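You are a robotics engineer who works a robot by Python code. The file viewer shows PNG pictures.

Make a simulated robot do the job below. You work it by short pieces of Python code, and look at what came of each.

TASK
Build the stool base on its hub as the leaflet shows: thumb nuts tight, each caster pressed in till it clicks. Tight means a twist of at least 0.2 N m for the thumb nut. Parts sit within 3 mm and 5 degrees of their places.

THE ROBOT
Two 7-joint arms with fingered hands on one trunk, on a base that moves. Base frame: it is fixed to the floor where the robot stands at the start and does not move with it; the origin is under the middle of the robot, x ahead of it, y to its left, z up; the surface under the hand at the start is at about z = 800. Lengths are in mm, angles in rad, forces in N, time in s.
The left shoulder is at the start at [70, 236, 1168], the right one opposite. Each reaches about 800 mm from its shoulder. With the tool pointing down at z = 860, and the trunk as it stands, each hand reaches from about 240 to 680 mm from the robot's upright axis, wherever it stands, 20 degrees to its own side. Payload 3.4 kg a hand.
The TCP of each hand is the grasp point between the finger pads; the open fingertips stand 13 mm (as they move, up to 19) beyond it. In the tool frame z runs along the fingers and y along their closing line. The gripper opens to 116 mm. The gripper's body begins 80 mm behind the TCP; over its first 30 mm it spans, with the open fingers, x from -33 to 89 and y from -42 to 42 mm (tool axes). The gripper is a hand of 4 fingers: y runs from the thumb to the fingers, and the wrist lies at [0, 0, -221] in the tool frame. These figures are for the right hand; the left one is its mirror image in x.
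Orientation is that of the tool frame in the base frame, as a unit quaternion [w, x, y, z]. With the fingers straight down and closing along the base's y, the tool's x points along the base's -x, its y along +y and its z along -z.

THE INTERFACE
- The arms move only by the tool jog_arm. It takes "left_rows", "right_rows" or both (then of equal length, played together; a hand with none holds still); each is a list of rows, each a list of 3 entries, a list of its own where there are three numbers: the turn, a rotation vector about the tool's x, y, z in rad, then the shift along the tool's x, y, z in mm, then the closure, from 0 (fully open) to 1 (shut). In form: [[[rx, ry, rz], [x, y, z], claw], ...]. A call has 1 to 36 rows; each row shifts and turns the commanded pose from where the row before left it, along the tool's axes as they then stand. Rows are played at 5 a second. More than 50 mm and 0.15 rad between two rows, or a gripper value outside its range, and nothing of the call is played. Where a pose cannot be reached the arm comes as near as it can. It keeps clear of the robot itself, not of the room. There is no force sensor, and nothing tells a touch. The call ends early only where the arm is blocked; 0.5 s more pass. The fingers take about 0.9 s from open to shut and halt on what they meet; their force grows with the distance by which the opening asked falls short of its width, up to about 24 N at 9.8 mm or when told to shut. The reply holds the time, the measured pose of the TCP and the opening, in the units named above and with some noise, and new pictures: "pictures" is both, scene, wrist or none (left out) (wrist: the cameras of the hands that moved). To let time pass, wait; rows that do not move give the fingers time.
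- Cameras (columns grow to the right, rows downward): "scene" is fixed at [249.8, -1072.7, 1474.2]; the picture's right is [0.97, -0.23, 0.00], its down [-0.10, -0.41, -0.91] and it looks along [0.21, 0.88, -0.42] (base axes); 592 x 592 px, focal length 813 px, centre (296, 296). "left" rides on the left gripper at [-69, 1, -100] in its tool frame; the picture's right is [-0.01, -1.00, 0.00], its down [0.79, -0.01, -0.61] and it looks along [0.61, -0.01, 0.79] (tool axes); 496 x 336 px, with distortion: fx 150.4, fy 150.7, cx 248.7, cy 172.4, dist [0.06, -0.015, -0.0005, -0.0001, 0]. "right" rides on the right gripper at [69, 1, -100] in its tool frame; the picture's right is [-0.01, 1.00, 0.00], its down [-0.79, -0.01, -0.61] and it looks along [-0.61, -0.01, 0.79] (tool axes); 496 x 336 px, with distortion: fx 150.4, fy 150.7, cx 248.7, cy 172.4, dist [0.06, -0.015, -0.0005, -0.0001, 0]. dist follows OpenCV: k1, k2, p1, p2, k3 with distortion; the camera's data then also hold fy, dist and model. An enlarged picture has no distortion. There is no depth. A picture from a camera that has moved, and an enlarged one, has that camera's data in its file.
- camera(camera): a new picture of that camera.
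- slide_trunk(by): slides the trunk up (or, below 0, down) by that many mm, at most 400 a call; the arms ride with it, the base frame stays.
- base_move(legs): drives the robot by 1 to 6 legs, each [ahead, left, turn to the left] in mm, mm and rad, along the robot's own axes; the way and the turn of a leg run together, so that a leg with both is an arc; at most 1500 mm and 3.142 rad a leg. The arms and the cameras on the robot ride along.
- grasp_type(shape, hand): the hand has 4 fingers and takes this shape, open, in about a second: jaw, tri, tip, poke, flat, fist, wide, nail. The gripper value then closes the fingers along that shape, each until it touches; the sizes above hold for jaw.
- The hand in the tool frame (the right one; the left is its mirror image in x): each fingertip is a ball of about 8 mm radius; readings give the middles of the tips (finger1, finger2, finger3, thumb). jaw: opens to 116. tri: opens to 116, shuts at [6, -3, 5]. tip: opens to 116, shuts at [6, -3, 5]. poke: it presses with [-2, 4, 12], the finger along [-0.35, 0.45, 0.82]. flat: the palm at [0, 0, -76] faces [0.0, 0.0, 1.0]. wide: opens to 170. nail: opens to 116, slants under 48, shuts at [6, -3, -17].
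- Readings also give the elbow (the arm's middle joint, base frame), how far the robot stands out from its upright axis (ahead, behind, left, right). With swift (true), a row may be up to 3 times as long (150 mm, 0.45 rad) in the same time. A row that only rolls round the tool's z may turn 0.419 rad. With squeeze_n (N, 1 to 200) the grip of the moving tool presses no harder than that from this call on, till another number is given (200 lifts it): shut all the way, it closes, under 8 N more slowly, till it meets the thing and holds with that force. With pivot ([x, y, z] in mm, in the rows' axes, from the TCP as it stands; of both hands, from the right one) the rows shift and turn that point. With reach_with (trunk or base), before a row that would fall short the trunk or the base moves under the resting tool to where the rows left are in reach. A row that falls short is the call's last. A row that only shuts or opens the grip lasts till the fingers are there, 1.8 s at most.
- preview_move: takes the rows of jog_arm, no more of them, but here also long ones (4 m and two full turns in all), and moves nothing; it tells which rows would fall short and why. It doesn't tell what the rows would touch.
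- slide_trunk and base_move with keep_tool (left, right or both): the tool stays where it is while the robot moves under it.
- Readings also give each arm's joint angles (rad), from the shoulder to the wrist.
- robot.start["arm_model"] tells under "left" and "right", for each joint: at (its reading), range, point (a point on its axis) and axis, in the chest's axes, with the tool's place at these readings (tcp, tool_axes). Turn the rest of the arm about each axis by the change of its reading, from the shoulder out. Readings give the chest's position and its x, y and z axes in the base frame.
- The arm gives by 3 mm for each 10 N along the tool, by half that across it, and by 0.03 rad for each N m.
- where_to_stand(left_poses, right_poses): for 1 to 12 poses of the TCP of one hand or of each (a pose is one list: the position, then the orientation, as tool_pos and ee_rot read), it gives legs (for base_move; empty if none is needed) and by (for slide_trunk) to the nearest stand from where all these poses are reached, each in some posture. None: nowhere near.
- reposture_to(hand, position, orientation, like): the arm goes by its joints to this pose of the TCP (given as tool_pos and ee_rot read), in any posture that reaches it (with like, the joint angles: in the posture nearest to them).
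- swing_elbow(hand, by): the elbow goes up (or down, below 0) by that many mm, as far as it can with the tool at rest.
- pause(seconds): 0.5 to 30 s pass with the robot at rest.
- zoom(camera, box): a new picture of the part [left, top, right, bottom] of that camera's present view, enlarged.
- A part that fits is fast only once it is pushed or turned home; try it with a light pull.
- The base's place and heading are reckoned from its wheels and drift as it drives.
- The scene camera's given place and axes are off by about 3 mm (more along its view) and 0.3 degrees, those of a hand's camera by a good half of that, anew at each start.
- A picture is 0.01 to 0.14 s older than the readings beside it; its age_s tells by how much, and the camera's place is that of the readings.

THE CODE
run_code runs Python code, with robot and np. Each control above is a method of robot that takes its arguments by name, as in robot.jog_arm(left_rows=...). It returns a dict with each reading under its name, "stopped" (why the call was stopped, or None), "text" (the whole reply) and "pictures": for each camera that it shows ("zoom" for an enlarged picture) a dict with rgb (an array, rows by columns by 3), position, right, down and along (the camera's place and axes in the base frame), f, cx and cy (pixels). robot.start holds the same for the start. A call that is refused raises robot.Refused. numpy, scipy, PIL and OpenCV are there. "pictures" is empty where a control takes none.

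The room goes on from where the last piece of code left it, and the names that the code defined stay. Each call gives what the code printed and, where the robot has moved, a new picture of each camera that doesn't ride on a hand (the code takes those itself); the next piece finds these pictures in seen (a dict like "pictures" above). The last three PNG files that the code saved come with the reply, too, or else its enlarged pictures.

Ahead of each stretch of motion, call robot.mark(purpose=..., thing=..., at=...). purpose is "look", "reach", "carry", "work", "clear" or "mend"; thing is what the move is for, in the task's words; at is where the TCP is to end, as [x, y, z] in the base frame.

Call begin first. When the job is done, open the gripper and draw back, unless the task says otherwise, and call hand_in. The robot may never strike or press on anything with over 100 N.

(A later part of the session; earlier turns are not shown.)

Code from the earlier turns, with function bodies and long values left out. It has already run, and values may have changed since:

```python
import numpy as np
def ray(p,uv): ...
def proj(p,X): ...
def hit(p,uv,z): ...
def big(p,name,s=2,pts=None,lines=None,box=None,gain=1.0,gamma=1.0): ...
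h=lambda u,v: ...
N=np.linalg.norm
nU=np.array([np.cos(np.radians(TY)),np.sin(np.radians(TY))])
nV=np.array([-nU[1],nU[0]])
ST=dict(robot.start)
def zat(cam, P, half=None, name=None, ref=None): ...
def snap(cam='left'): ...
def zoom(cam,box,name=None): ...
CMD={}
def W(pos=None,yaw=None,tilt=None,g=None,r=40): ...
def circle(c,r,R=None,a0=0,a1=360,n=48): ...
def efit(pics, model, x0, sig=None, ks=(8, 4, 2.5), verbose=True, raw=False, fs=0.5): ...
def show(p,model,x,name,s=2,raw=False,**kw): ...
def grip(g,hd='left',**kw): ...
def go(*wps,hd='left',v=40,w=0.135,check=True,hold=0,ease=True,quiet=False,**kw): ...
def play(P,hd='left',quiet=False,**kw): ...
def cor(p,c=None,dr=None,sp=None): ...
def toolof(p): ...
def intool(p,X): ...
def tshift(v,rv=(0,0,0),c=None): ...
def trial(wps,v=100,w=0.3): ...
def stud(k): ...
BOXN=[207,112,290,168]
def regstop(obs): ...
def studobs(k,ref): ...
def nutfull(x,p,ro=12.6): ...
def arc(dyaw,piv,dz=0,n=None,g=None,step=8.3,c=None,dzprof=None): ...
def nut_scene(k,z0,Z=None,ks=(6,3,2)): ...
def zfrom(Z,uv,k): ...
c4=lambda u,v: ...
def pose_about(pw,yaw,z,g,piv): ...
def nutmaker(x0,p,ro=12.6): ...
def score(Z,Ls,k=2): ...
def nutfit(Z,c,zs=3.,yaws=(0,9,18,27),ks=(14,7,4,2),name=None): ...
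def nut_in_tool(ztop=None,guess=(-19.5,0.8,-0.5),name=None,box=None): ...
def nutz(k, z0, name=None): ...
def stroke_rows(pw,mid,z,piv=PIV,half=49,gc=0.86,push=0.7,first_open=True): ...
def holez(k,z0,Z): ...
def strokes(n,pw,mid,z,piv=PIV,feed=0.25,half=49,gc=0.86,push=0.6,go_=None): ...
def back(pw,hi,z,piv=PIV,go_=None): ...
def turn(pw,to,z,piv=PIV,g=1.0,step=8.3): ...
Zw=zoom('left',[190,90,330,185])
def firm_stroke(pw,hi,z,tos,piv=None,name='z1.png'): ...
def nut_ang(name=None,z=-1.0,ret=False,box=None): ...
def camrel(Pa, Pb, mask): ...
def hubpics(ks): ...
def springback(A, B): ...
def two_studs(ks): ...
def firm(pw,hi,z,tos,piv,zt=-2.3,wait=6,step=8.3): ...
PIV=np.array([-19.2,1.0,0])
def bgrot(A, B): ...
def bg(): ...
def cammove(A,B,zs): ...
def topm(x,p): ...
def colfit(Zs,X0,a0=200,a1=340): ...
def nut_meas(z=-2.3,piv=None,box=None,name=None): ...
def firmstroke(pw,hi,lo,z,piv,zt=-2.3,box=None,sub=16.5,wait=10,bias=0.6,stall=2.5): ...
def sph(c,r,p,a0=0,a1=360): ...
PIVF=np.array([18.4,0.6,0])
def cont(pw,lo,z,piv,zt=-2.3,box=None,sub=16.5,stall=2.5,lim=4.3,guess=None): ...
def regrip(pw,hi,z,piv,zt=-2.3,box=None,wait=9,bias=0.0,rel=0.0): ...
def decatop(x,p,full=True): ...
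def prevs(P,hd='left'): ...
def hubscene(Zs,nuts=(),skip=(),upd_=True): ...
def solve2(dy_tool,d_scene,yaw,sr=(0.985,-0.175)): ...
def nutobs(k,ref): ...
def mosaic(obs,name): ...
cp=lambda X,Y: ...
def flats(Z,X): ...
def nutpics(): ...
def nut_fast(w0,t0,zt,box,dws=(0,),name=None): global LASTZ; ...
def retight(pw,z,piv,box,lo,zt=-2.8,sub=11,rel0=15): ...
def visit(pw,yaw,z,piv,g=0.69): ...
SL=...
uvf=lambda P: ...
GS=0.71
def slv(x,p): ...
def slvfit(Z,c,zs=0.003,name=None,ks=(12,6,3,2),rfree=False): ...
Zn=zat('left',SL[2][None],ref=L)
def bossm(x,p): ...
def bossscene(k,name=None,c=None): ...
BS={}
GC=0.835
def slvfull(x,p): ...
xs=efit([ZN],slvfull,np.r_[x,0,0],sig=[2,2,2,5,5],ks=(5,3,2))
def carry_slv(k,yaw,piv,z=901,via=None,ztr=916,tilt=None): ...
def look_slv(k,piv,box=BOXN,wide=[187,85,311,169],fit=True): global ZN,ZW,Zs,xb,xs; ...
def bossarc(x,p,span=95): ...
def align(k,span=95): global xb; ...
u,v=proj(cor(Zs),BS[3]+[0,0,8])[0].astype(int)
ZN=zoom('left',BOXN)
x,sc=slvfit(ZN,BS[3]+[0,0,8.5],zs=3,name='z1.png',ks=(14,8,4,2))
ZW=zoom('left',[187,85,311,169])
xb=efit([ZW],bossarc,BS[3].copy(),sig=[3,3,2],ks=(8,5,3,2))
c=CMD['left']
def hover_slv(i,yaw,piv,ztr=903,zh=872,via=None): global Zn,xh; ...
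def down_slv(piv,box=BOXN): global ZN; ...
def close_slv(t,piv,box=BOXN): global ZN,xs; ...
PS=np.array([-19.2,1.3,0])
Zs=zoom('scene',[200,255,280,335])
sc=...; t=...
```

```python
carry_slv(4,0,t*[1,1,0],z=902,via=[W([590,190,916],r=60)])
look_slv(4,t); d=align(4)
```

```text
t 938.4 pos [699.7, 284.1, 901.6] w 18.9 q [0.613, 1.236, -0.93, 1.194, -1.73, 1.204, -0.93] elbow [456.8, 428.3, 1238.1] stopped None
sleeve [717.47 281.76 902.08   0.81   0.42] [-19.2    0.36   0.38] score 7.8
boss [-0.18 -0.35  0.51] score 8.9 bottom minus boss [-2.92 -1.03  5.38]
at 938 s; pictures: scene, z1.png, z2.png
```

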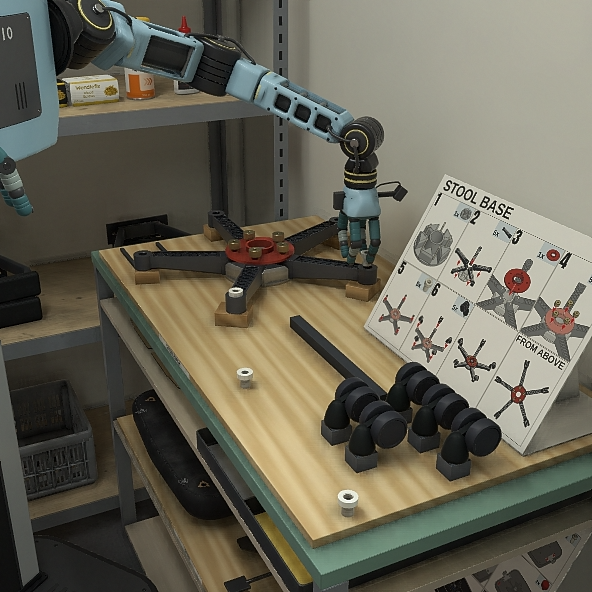

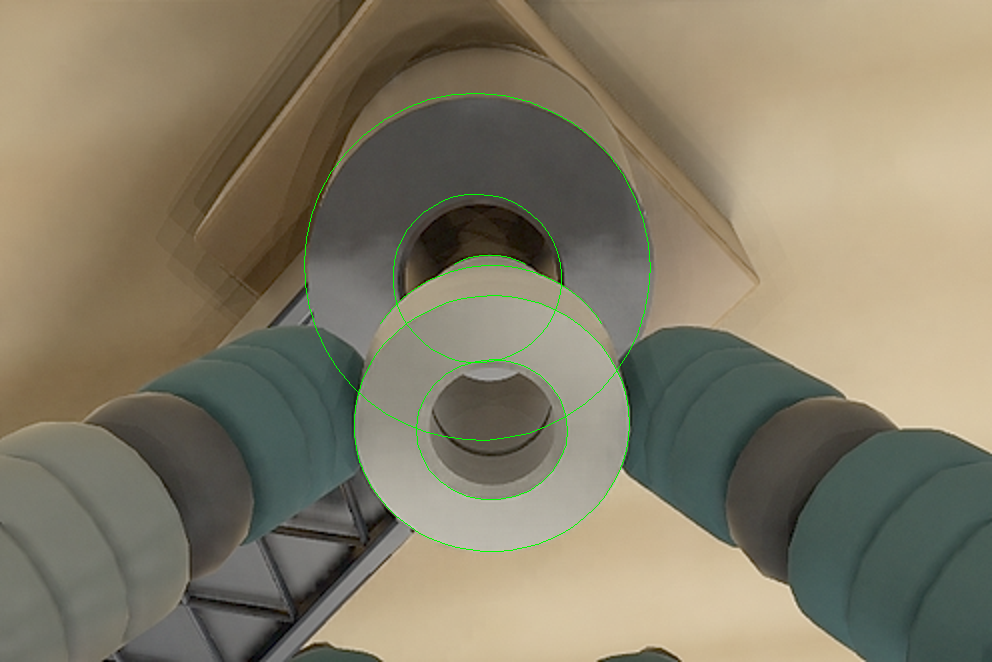

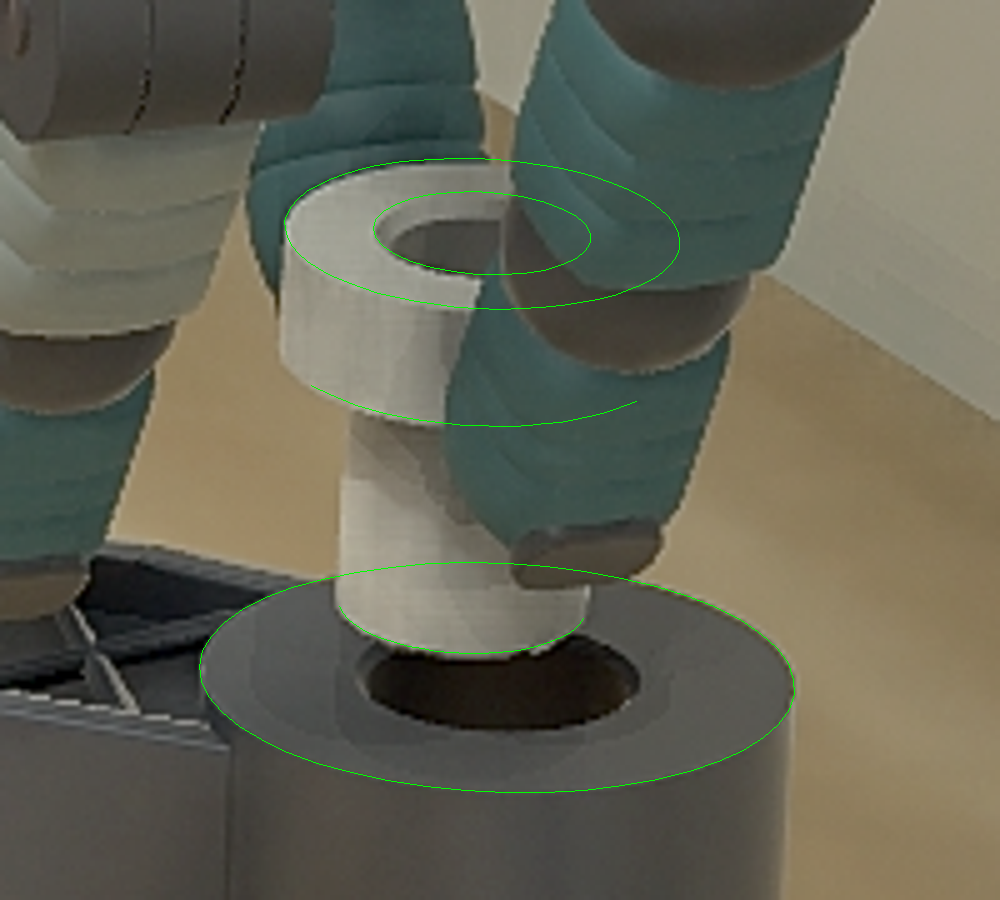

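```python
def insert_slv(k,d,depth=10.5):
    c=CMD['left'].copy(); p1=c[:3]+[-d[0],-d[1],-(d[2]-2.3)]
    zs=[0,0.8,2.6,5.5,2.3+depth*0.7,2.3+depth,2.3+depth]
    play(np.array([np.r_[p1-[0,0,f],c[3:]] for f in zs]))
def seat_check(k,piv,box=BOXN,z0=9.0,wide=[187,85,311,169]):
    ZN=zoom('left',box); ZW=zoom('left',wide); xb=efit([ZW],bossarc,BS[k].copy(),sig=[3,3,1.5],ks=(8,5,3,2),verbose=False); best=None
    for z in (8.2,11,14):
        x,sc=slvfit(ZN,xb+[0,0,z],zs=3,ks=(10,6,4,2))
        if best is None or sc>best[0]: best=(sc,x)
    sc,x=best; show(ZN,slv,x,'z1.png'); print('sleeve top minus boss top',x-xb,'score %.1f'%sc,'in tool',intool(ZN,x))
    Zs=zat('scene',(BS[k]+[0,0,12])[None]); u,v=proj(cor(Zs),BS[k]+[0,0,8])[0].astype(int)
    big(cor(Zs),'z2.png',5,box=(u-100,v-80,u+100,v+80),gamma=0.7,lines=[circle(BS[k]+[0,0,8],12.5),circle(BS[k],19)]); return x-xb,sc
insert_slv(4,d)
e,sc=seat_check(4,t)
```

```text
t 940.0 pos [702.5, 285.2, 886.3] w 17.8 q [0.611, 1.192, -0.937, 1.131, -1.744, 1.18, -0.956] elbow [454.2, 418.8, 1227.2] stopped None
sleeve top minus boss top [ 0.15 -0.43  8.36] score 5.6 in tool [-19.14   0.62   8.87]
at 940 s; pictures: scene, z1.png, z2.png
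```

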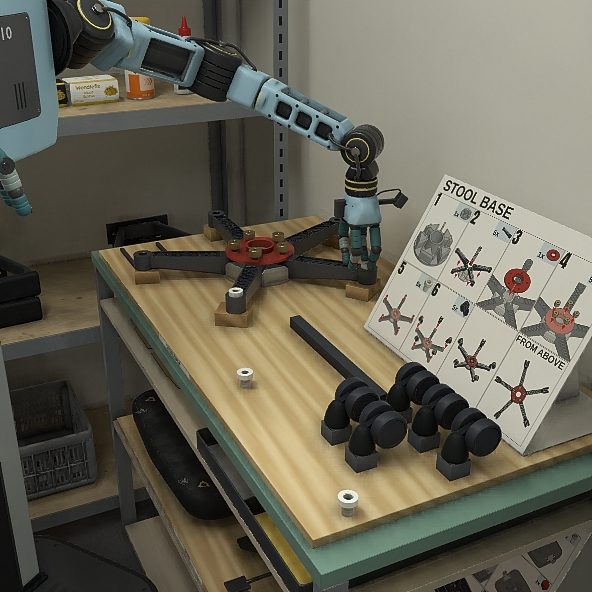

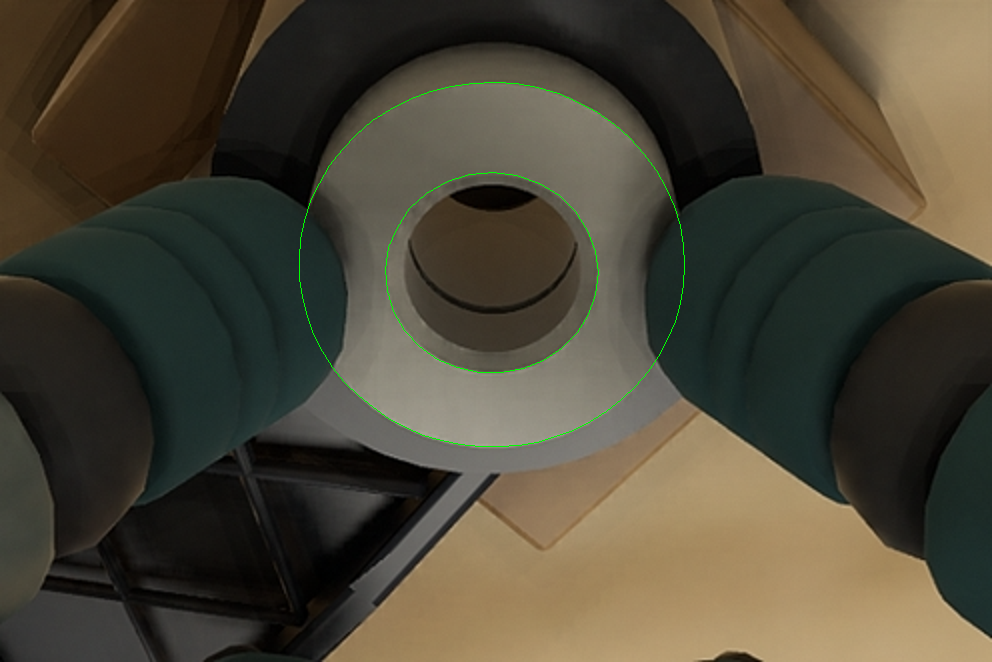

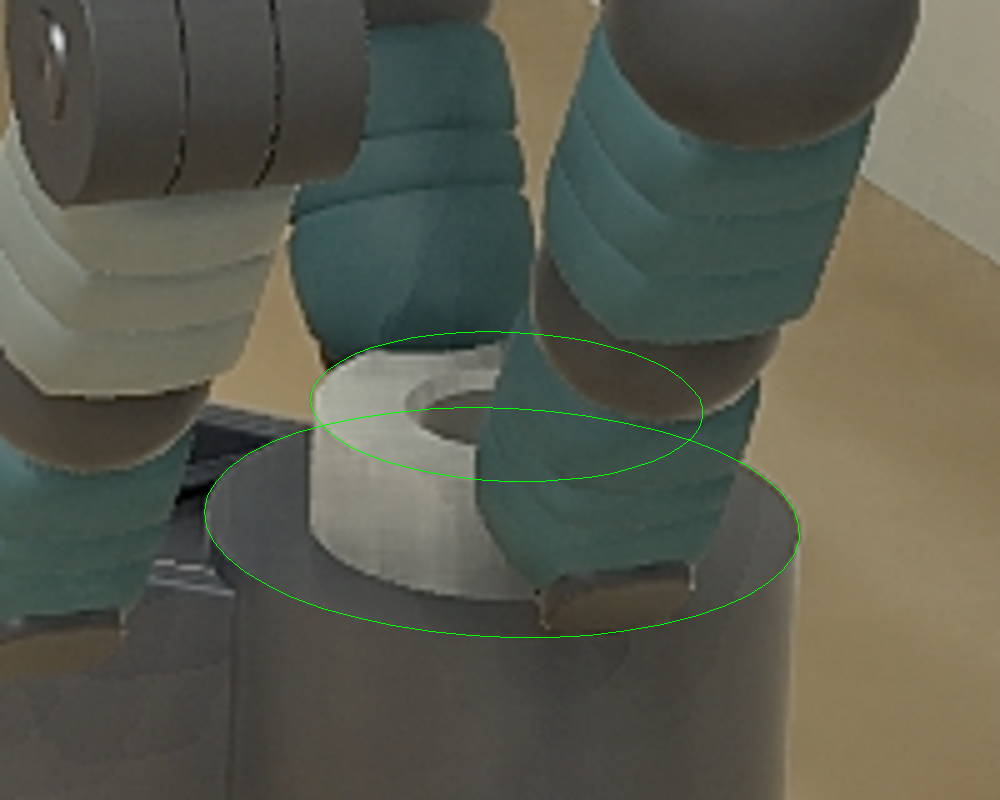

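```python
L=snap('left'); big(L,'l.png',2,gamma=0.7)
Zk=zoom('left',[0,130,130,218]); big(Zk,'z1.png',2,gamma=0.6)
S=snap('scene'); Zr=zoom('scene',[150,40,350,240]); big(Zr,'z2.png',2,gamma=0.7)
```

```text
at 940 s; pictures: l.png, z1.png, z2.png
```

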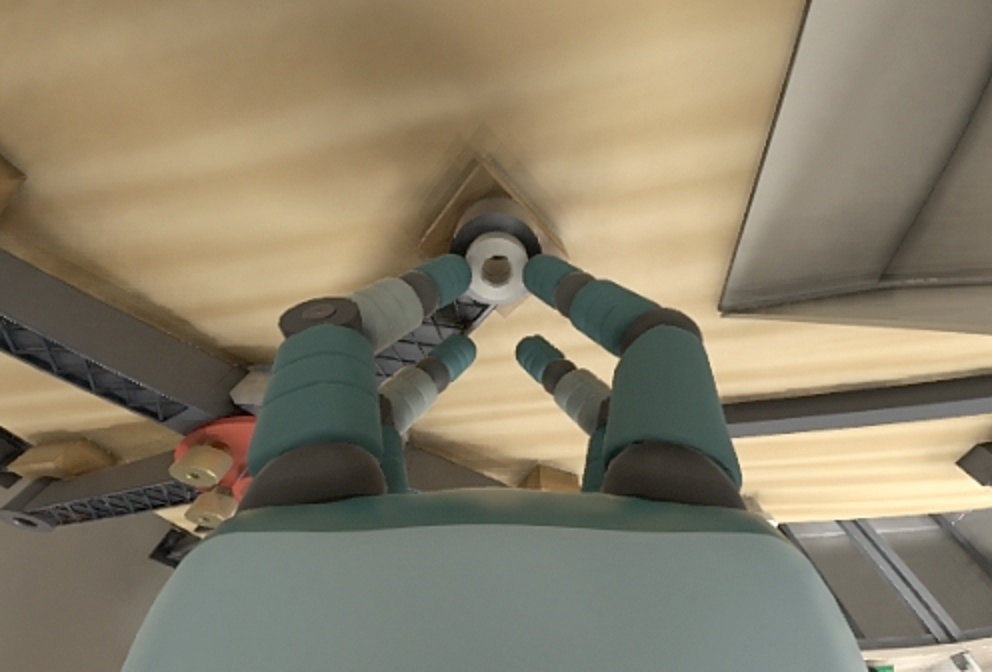

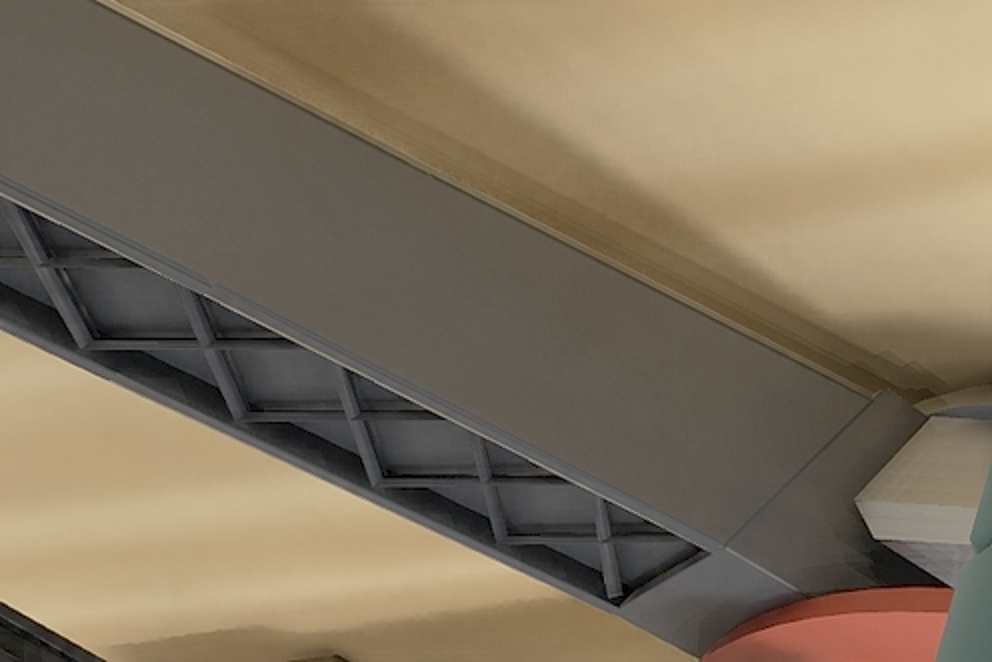

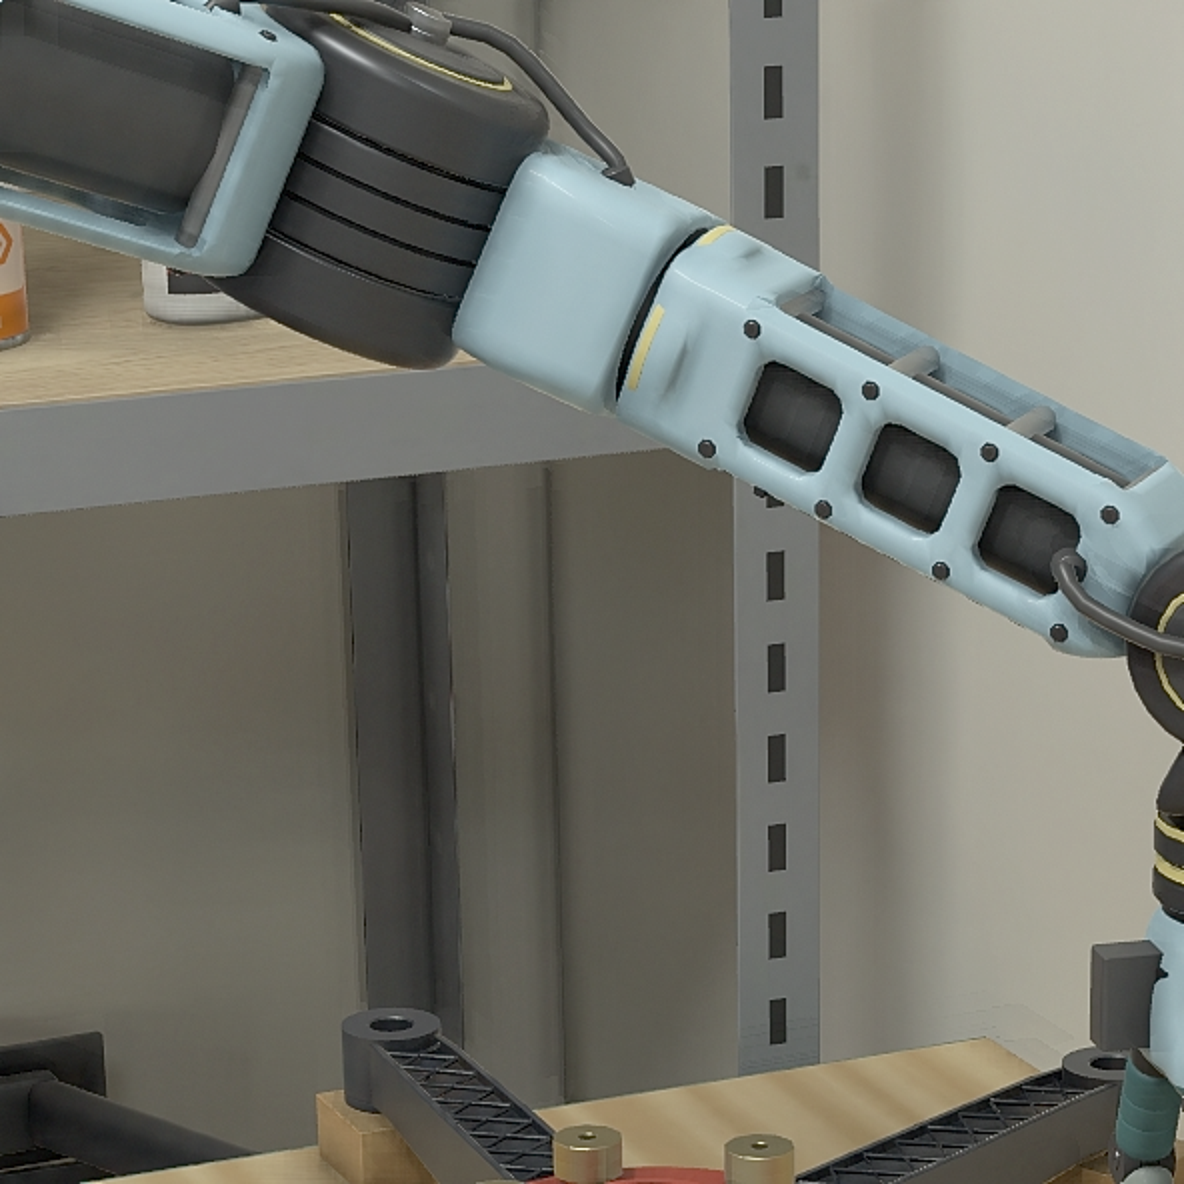

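```python
cz=cor(Zr); o=np.asarray(cz['position'])
def onplane(uv,n,val):
    d=ray(cz,uv)[0]; t=(val-o@n)/(d@n); X=o+t*d; return np.r_[uvf(X),X[2]]
nU3=np.r_[nU[:2],0]; nV3=np.r_[nV[:2],0]
for u_ in (840,870,900,920): print(u_,onplane(h(820,700),nU3,u_).round())
for v_ in (650,700,750,800,900): print('v',v_,onplane(h(0,410),nV3,v_).round(),onplane(h(450,365),nV3,v_).round(),onplane(h(778,757),nV3,v_)[2]-onplane(h(778,847),nV3,v_)[2])
print('table left end',uvf(hit(cz,h(985,1037),814.8)),uvf(hit(cz,h(540,1110),814.8)))
```

```text
840 [840. 592. 958.]
870 [870. 651. 940.]
900 [900. 710. 922.]
920 [920. 749. 910.]
v 650 [ 526.  650. 1093.] [ 708.  650. 1093.] 38.772488557241786
v 700 [ 542.  700. 1082.] [ 729.  700. 1082.] 39.88192593151132
v 750 [ 558.  750. 1071.] [ 750.  750. 1072.] 40.99136330578085
v 800 [ 573.  800. 1060.] [ 771.  800. 1061.] 42.100800680050384
v 900 [ 605.  900. 1039.] [ 812.  900. 1039.] 44.31967542858945
table left end [901.62 562.46] [701.04 565.44]
at 940 s; pictures: none, as the robot has not moved
```

```python
robot.mark(purpose='clear',thing='sleeve',at=[float(CMD['left'][0]),float(CMD['left'][1]),905.0])
c=CMD['left'].copy(); play(np.array([np.r_[c[:3]+[0,0,2.5],c[3:6],0.78]]),quiet=True)
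sc=hover_slv(1,35,PS,ztr=908,via=[W([580,200,908],g=GS,r=60)])
Zs=zat('scene',(BS[4]+[0,0,8])[None]); big(cor(Zs),'z2.png',2,gamma=0.7,lines=[circle(BS[4]+[0,0,8],12.5)])
if sc>5:
    t,sc=down_slv(PS)
    if sc>5 and N(t-PS)<3: t=close_slv(t,PS)
```

```text
t 944.8 pos [410.0, -11.2, 870.7] w 33.1 q [0.618, 0.592, -1.107, 1.714, -2.337, 1.522, 0.735] elbow [425.2, 290.1, 1128.0] stopped None
[424.82   0.28 840.4 ] 4.735849857330322 [-22.14   2.28  31.32]
at 945 s; pictures: scene, z1.png, z2.png
```

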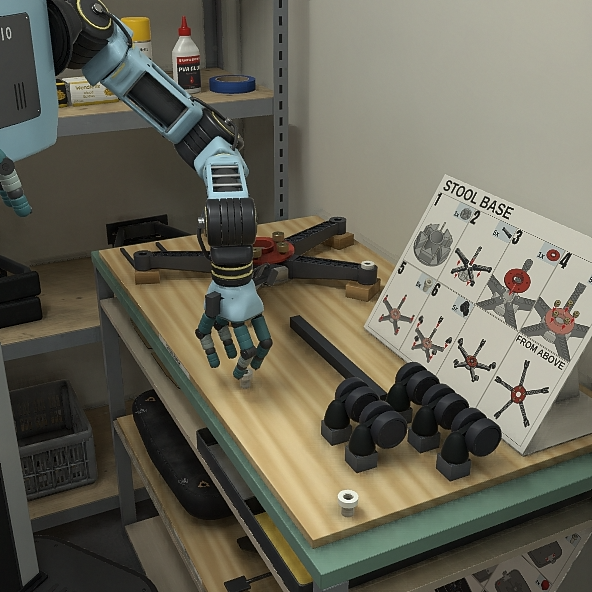

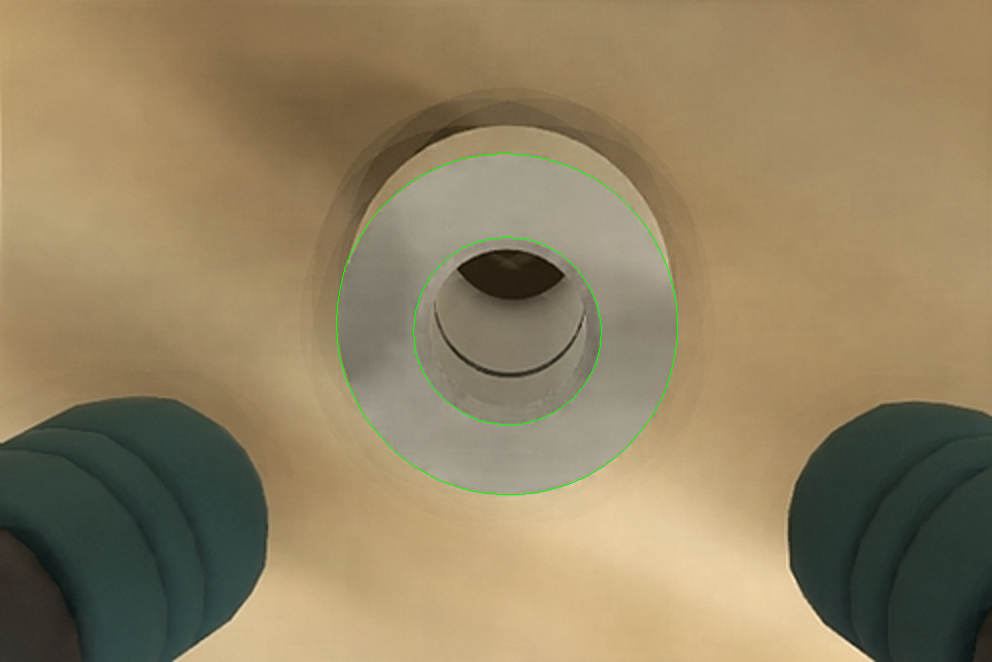

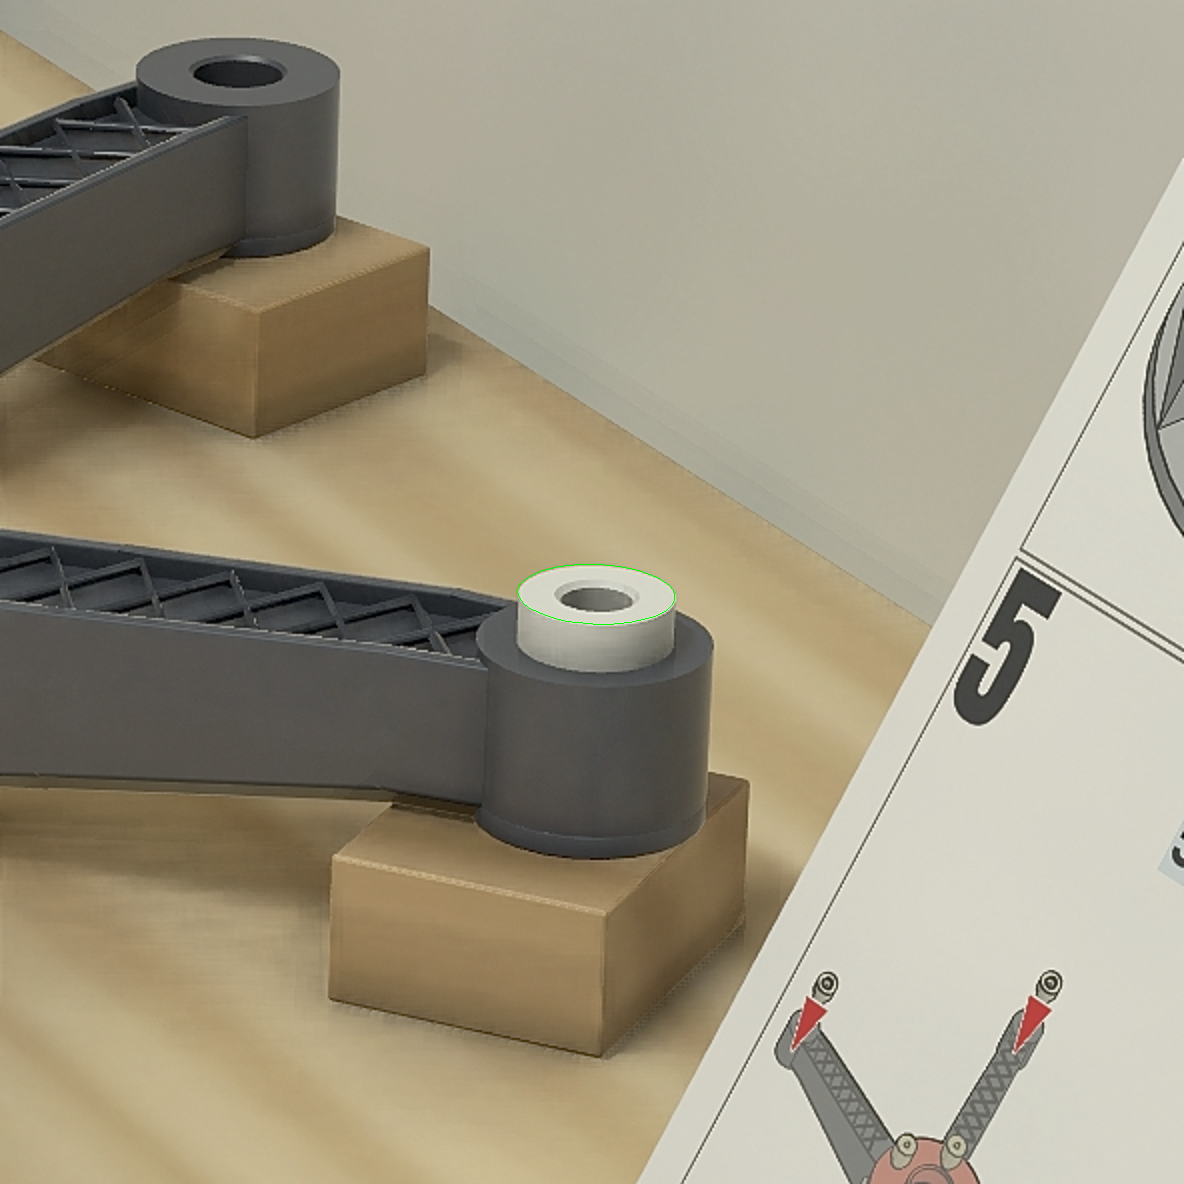

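```python
BS[0],sc=bossscene(0); print(BS[0],sc)
t,sc=down_slv(PS)
if sc>3.5 and N(t-PS)<3:
    t=close_slv(t,PS)
    carry_slv(1,66,t*[1,1,0],z=902,ztr=925,via=[W([500,250,925],r=60)])
    look_slv(1,t); d=align(1)
```

```text
[745.04 558.25 870.6 ] 9.607462882995605
t 946.1 pos [410.2, -8.3, 841.5] w 33.1 q [0.59, 0.572, -1.131, 1.634, -2.367, 1.445, 0.709] elbow [419.2, 292.1, 1121.6] stopped None
[424.57   2.8  840.36] 4.524533748626709 [-18.87   0.93   1.34]
t 947.7 pos [410.3, -9.5, 840.6] w 19.5 q [0.59, 0.569, -1.133, 1.628, -2.368, 1.442, 0.707] elbow [419.0, 290.5, 1120.4] stopped None
[423.76   0.44 841.12  -0.1   -0.15] [-18.64   0.79  -0.2 ] [[-18.7, 18.5, 3.5], [18.6, 8.1, 2.1], [18.6, -11.0, 2.3], [-19.1, -17.1, 4.1]]
t 954.1 pos [481.5, 648.2, 899.9] w 18.4 q [0.904, 2.046, -2.171, 1.428, -0.698, 0.559, -0.904] elbow [331.2, 547.5, 1368.9] stopped None
sleeve [488.1  665.06 900.43   0.69   1.01] [-18.76   0.39   1.14] score 7.3
boss [0.35 0.55 0.27] score 9.0 bottom minus boss [-2.48 -1.73  3.97]
at 954 s; pictures: scene, z1.png, z2.png
```

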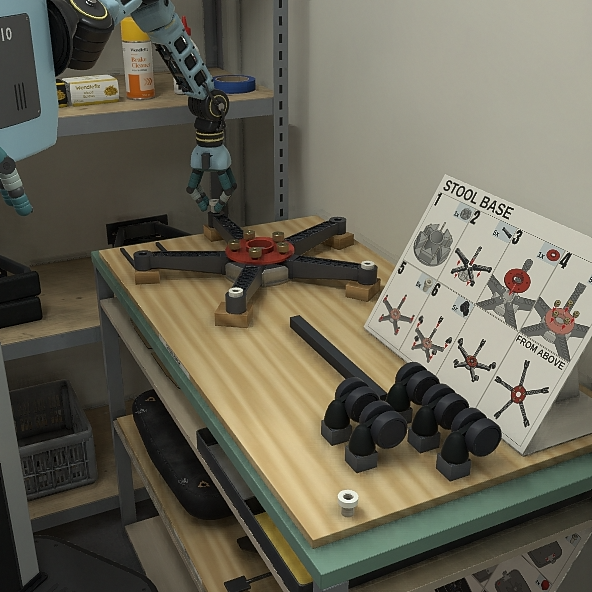

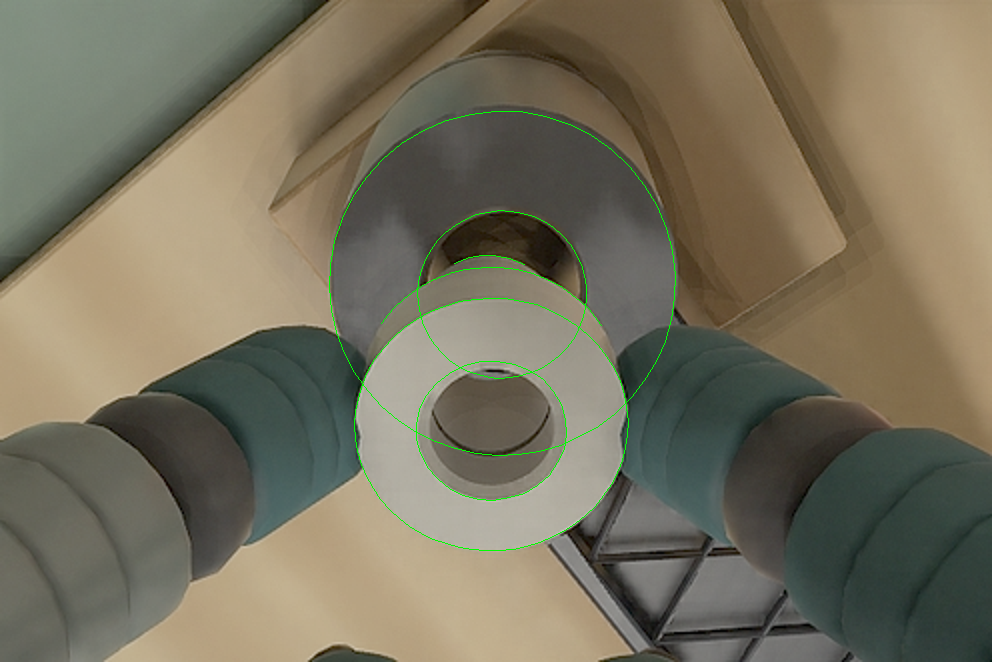

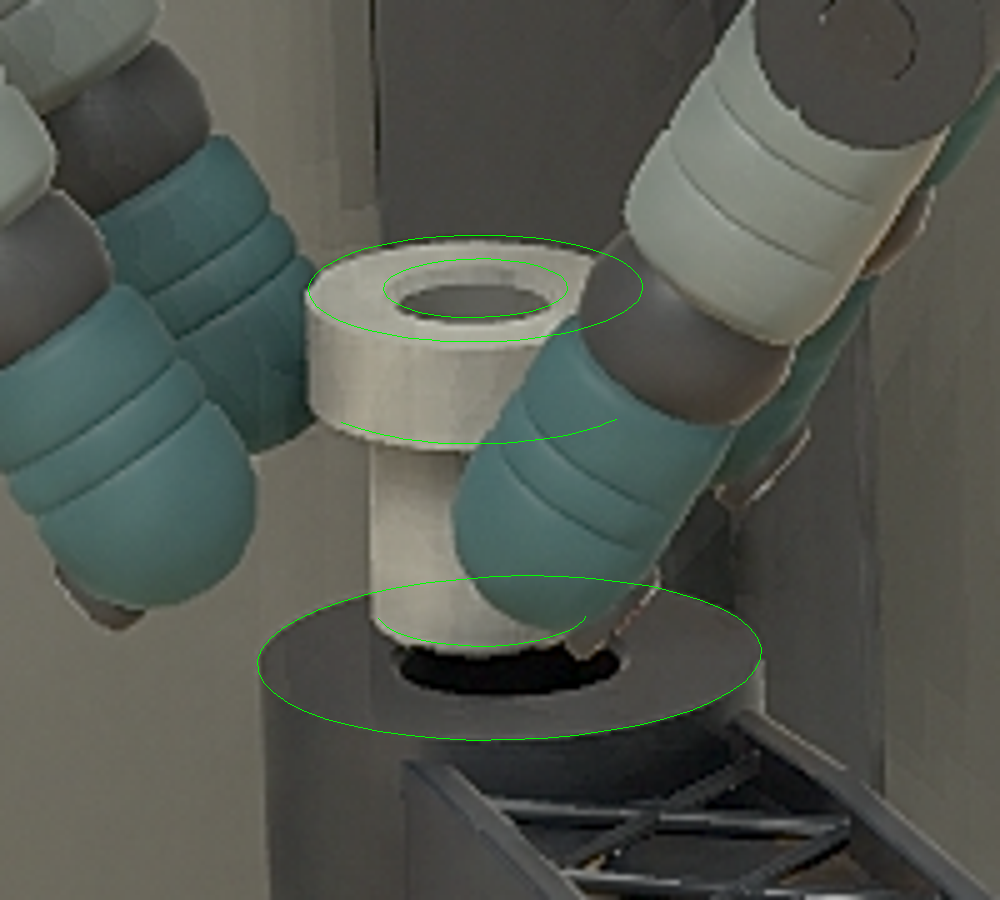

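```python
insert_slv(1,d)
e,sc=seat_check(1,t)
```

```text
t 955.8 pos [483.9, 650.5, 886.2] w 19.4 q [0.963, 1.997, -2.244, 1.372, -0.66, 0.548, -0.935] elbow [338.1, 548.7, 1356.1] stopped None
sleeve top minus boss top [-0.39  0.62 15.25] score 7.6 in tool [-18.91   0.92   0.86]
at 956 s; pictures: scene, z1.png, z2.png
```

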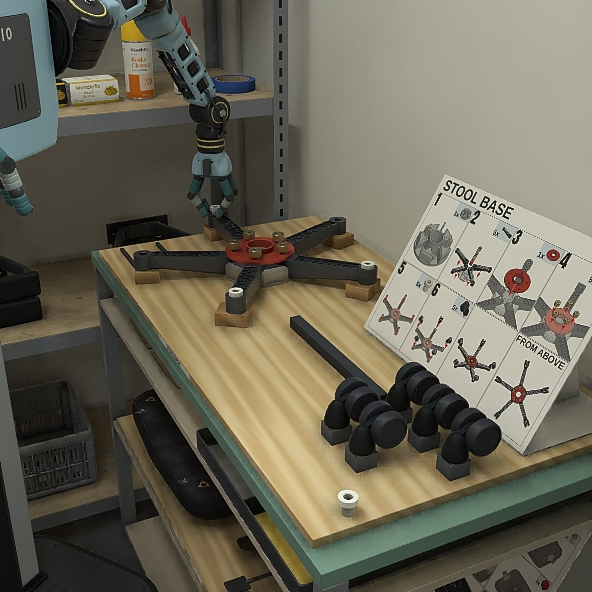

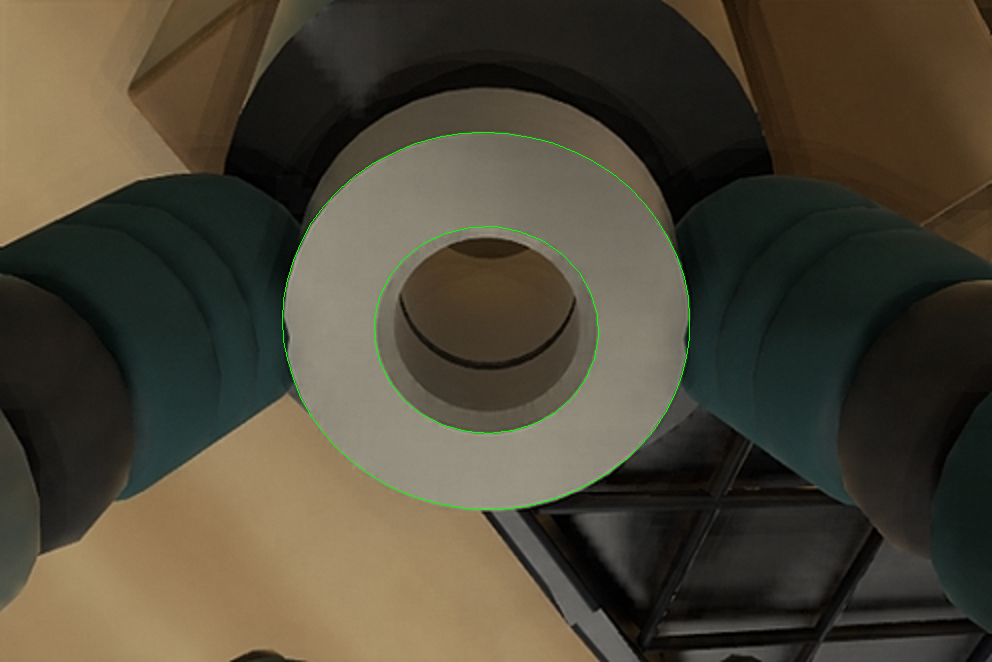

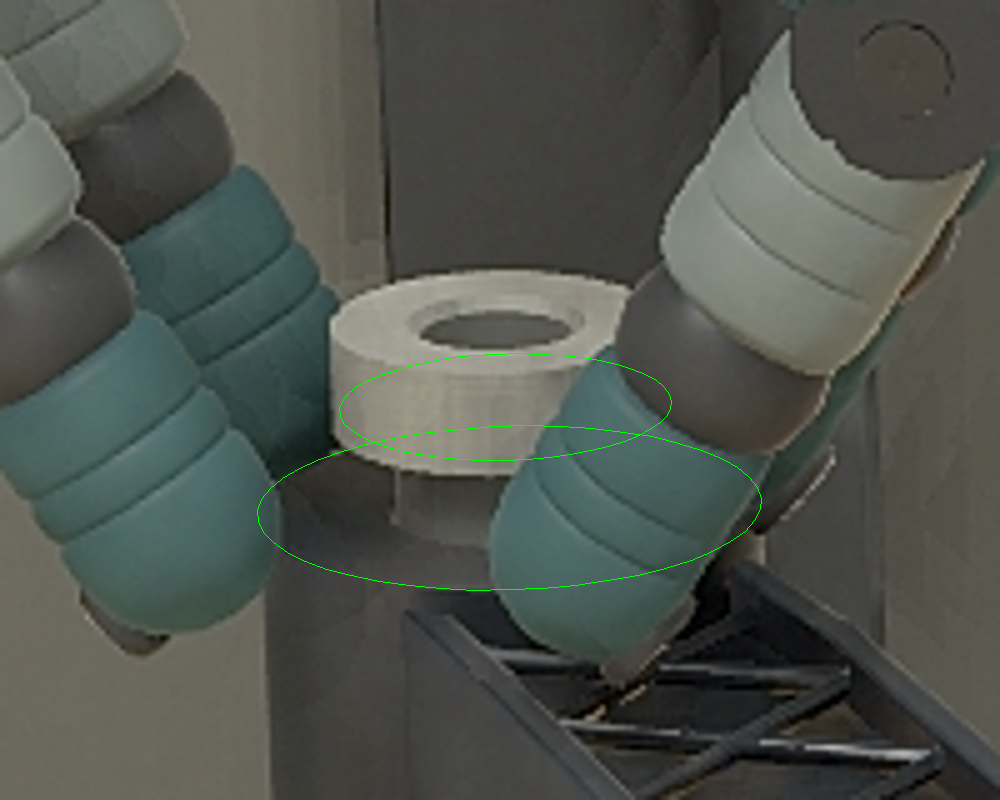

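```python
grip(0.75)
e,sc=seat_check(1,t)
```

```text
t 957.1 pos [484.1, 650.5, 886.2] w 28.4 q [0.962, 1.997, -2.244, 1.372, -0.66, 0.546, -0.935] elbow [338.1, 548.7, 1356.1] stopped None
[[-18.7, 21.7, 5.2], [19.4, 21.8, 4.8], [18.7, -21.8, 5.7], [-19.0, -22.6, 3.8]]
sleeve top minus boss top [-0.28  0.42  8.34] score 9.0 in tool [-18.71   0.78   7.75]
at 957 s; pictures: scene, z1.png, z2.png
```

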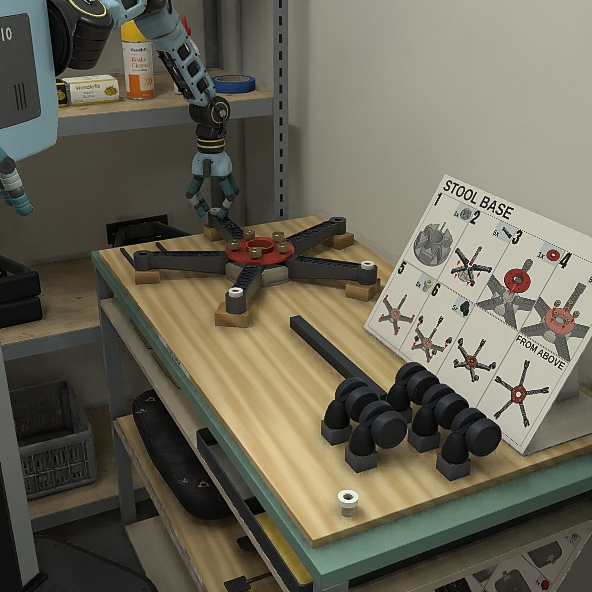

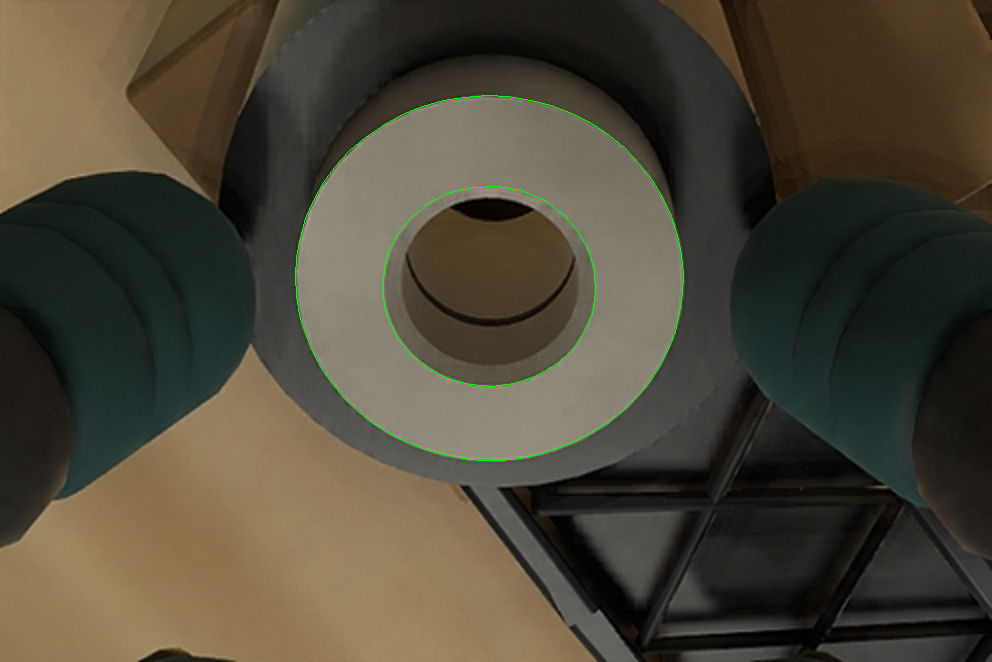

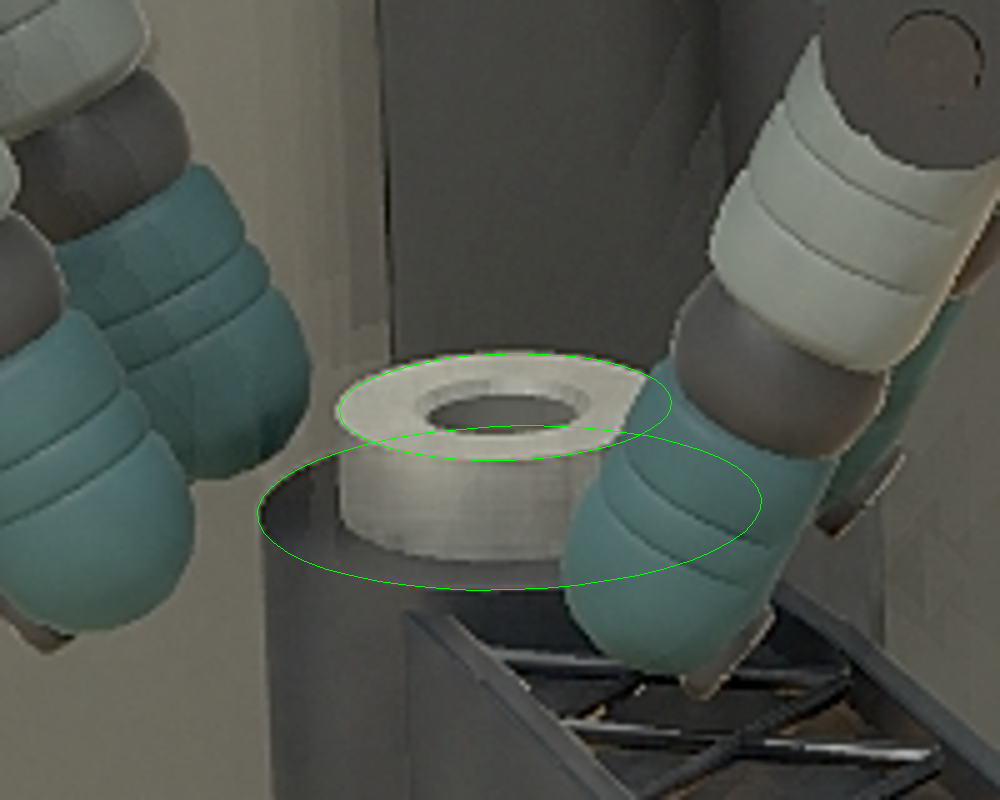

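```python
pics={n:v for n,v in globals().items() if isinstance(v,dict) and 'rgb' in v and v.get('cam') in ('left','right') and v.get('dist') is not None}
for n,p in pics.items():
    q=cor(p); print(n,p['cam'],uvf(q['position']).round(),round(q['position'][2]),'along az',round(np.degrees(np.arctan2(*uvf(q['along'])[::-1]))),'s5 at',proj(q,SL[5])[0].round())
Zw=zoom('scene',[160,70,260,170]); big(Zw,'z1.png',2,gamma=0.7)
print(ST['left_tool_pos'],ST['left_elbow'])
```

```text
L0 left [759. 354.] 985 along az -157 s5 at [484. 131.]
R0 right [337. -55.] 1179 along az -15 s5 at [303. 224.]
p left [576. 303.] 1002 along az -63 s5 at [305. 263.]
L1 left [560.  36.] 1229 along az 125 s5 at [ 89. -85.]
R1 right [ 270. -105.] 1249 along az -57 s5 at [443. 151.]
Traceback (most recent call last):
  File "code200", line 3, in <module>
    q=cor(p); print(n,p['cam'],uvf(q['position']).round(),round(q['position'][2]),'along az',round(np.degrees(np.arctan2(*uvf(q['along'])[::-1]))),'s5 at',proj(q,SL[5])[0].round())
  File "code30", line 6, in cor
    dr=DR[p['ep']] if dr is None else dr
          ~^^^^^^
KeyError: 'ep'
at 957 s; pictures: none, as the robot has not moved
```

```python
pics={n:v for n,v in pics.items() if 'ep' in v}
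for n,p in pics.items():
    q=cor(p); print(n,p['cam'],uvf(q['position']).round(),round(q['position'][2]),'along az',round(np.degrees(np.arctan2(*uvf(q['along'])[::-1]))),'s5 at',proj(q,SL[5])[0].round())
Zw=zoom('scene',[160,70,260,170]); big(Zw,'z1.png',2,gamma=0.7)
print(ST['left_tool_pos'],ST['left_elbow'])
```

```text
L0 left [759. 354.] 985 along az -157 s5 at [484. 131.]
R0 right [337. -55.] 1179 along az -15 s5 at [303. 224.]
p left [576. 303.] 1002 along az -63 s5 at [305. 263.]
L1 left [560.  36.] 1229 along az 125 s5 at [ 89. -85.]
R1 right [ 270. -105.] 1249 along az -57 s5 at [443. 151.]
L2 left [619. -43.] 1017 along az -98 s5 at [-22. 367.]
L4 left [657. 261.] 1018 along az -54 s5 at [263. 241.]
P0 left [685. 343.] 1159 along az -145 s5 at [471.  77.]
Pa0 left [648. 269.] 986 along az -170 s5 at [-3.53e+09  2.79e+09]
Pb0 left [646. 271.] 986 along az -171 s5 at [-1.76e+11  1.40e+11]
L left [813. 101.] 989 along az 168 s5 at [ 382. -105.]
La left [634. 289.] 985 along az -144 s5 at [-872.  520.]
Lb left [643. 278.] 985 along az -160 s5 at [-257774.  148869.]
[484.1, 650.5, 886.2] [338.1, 548.7, 1356.1]
at 957 s; pictures: z1.png
```

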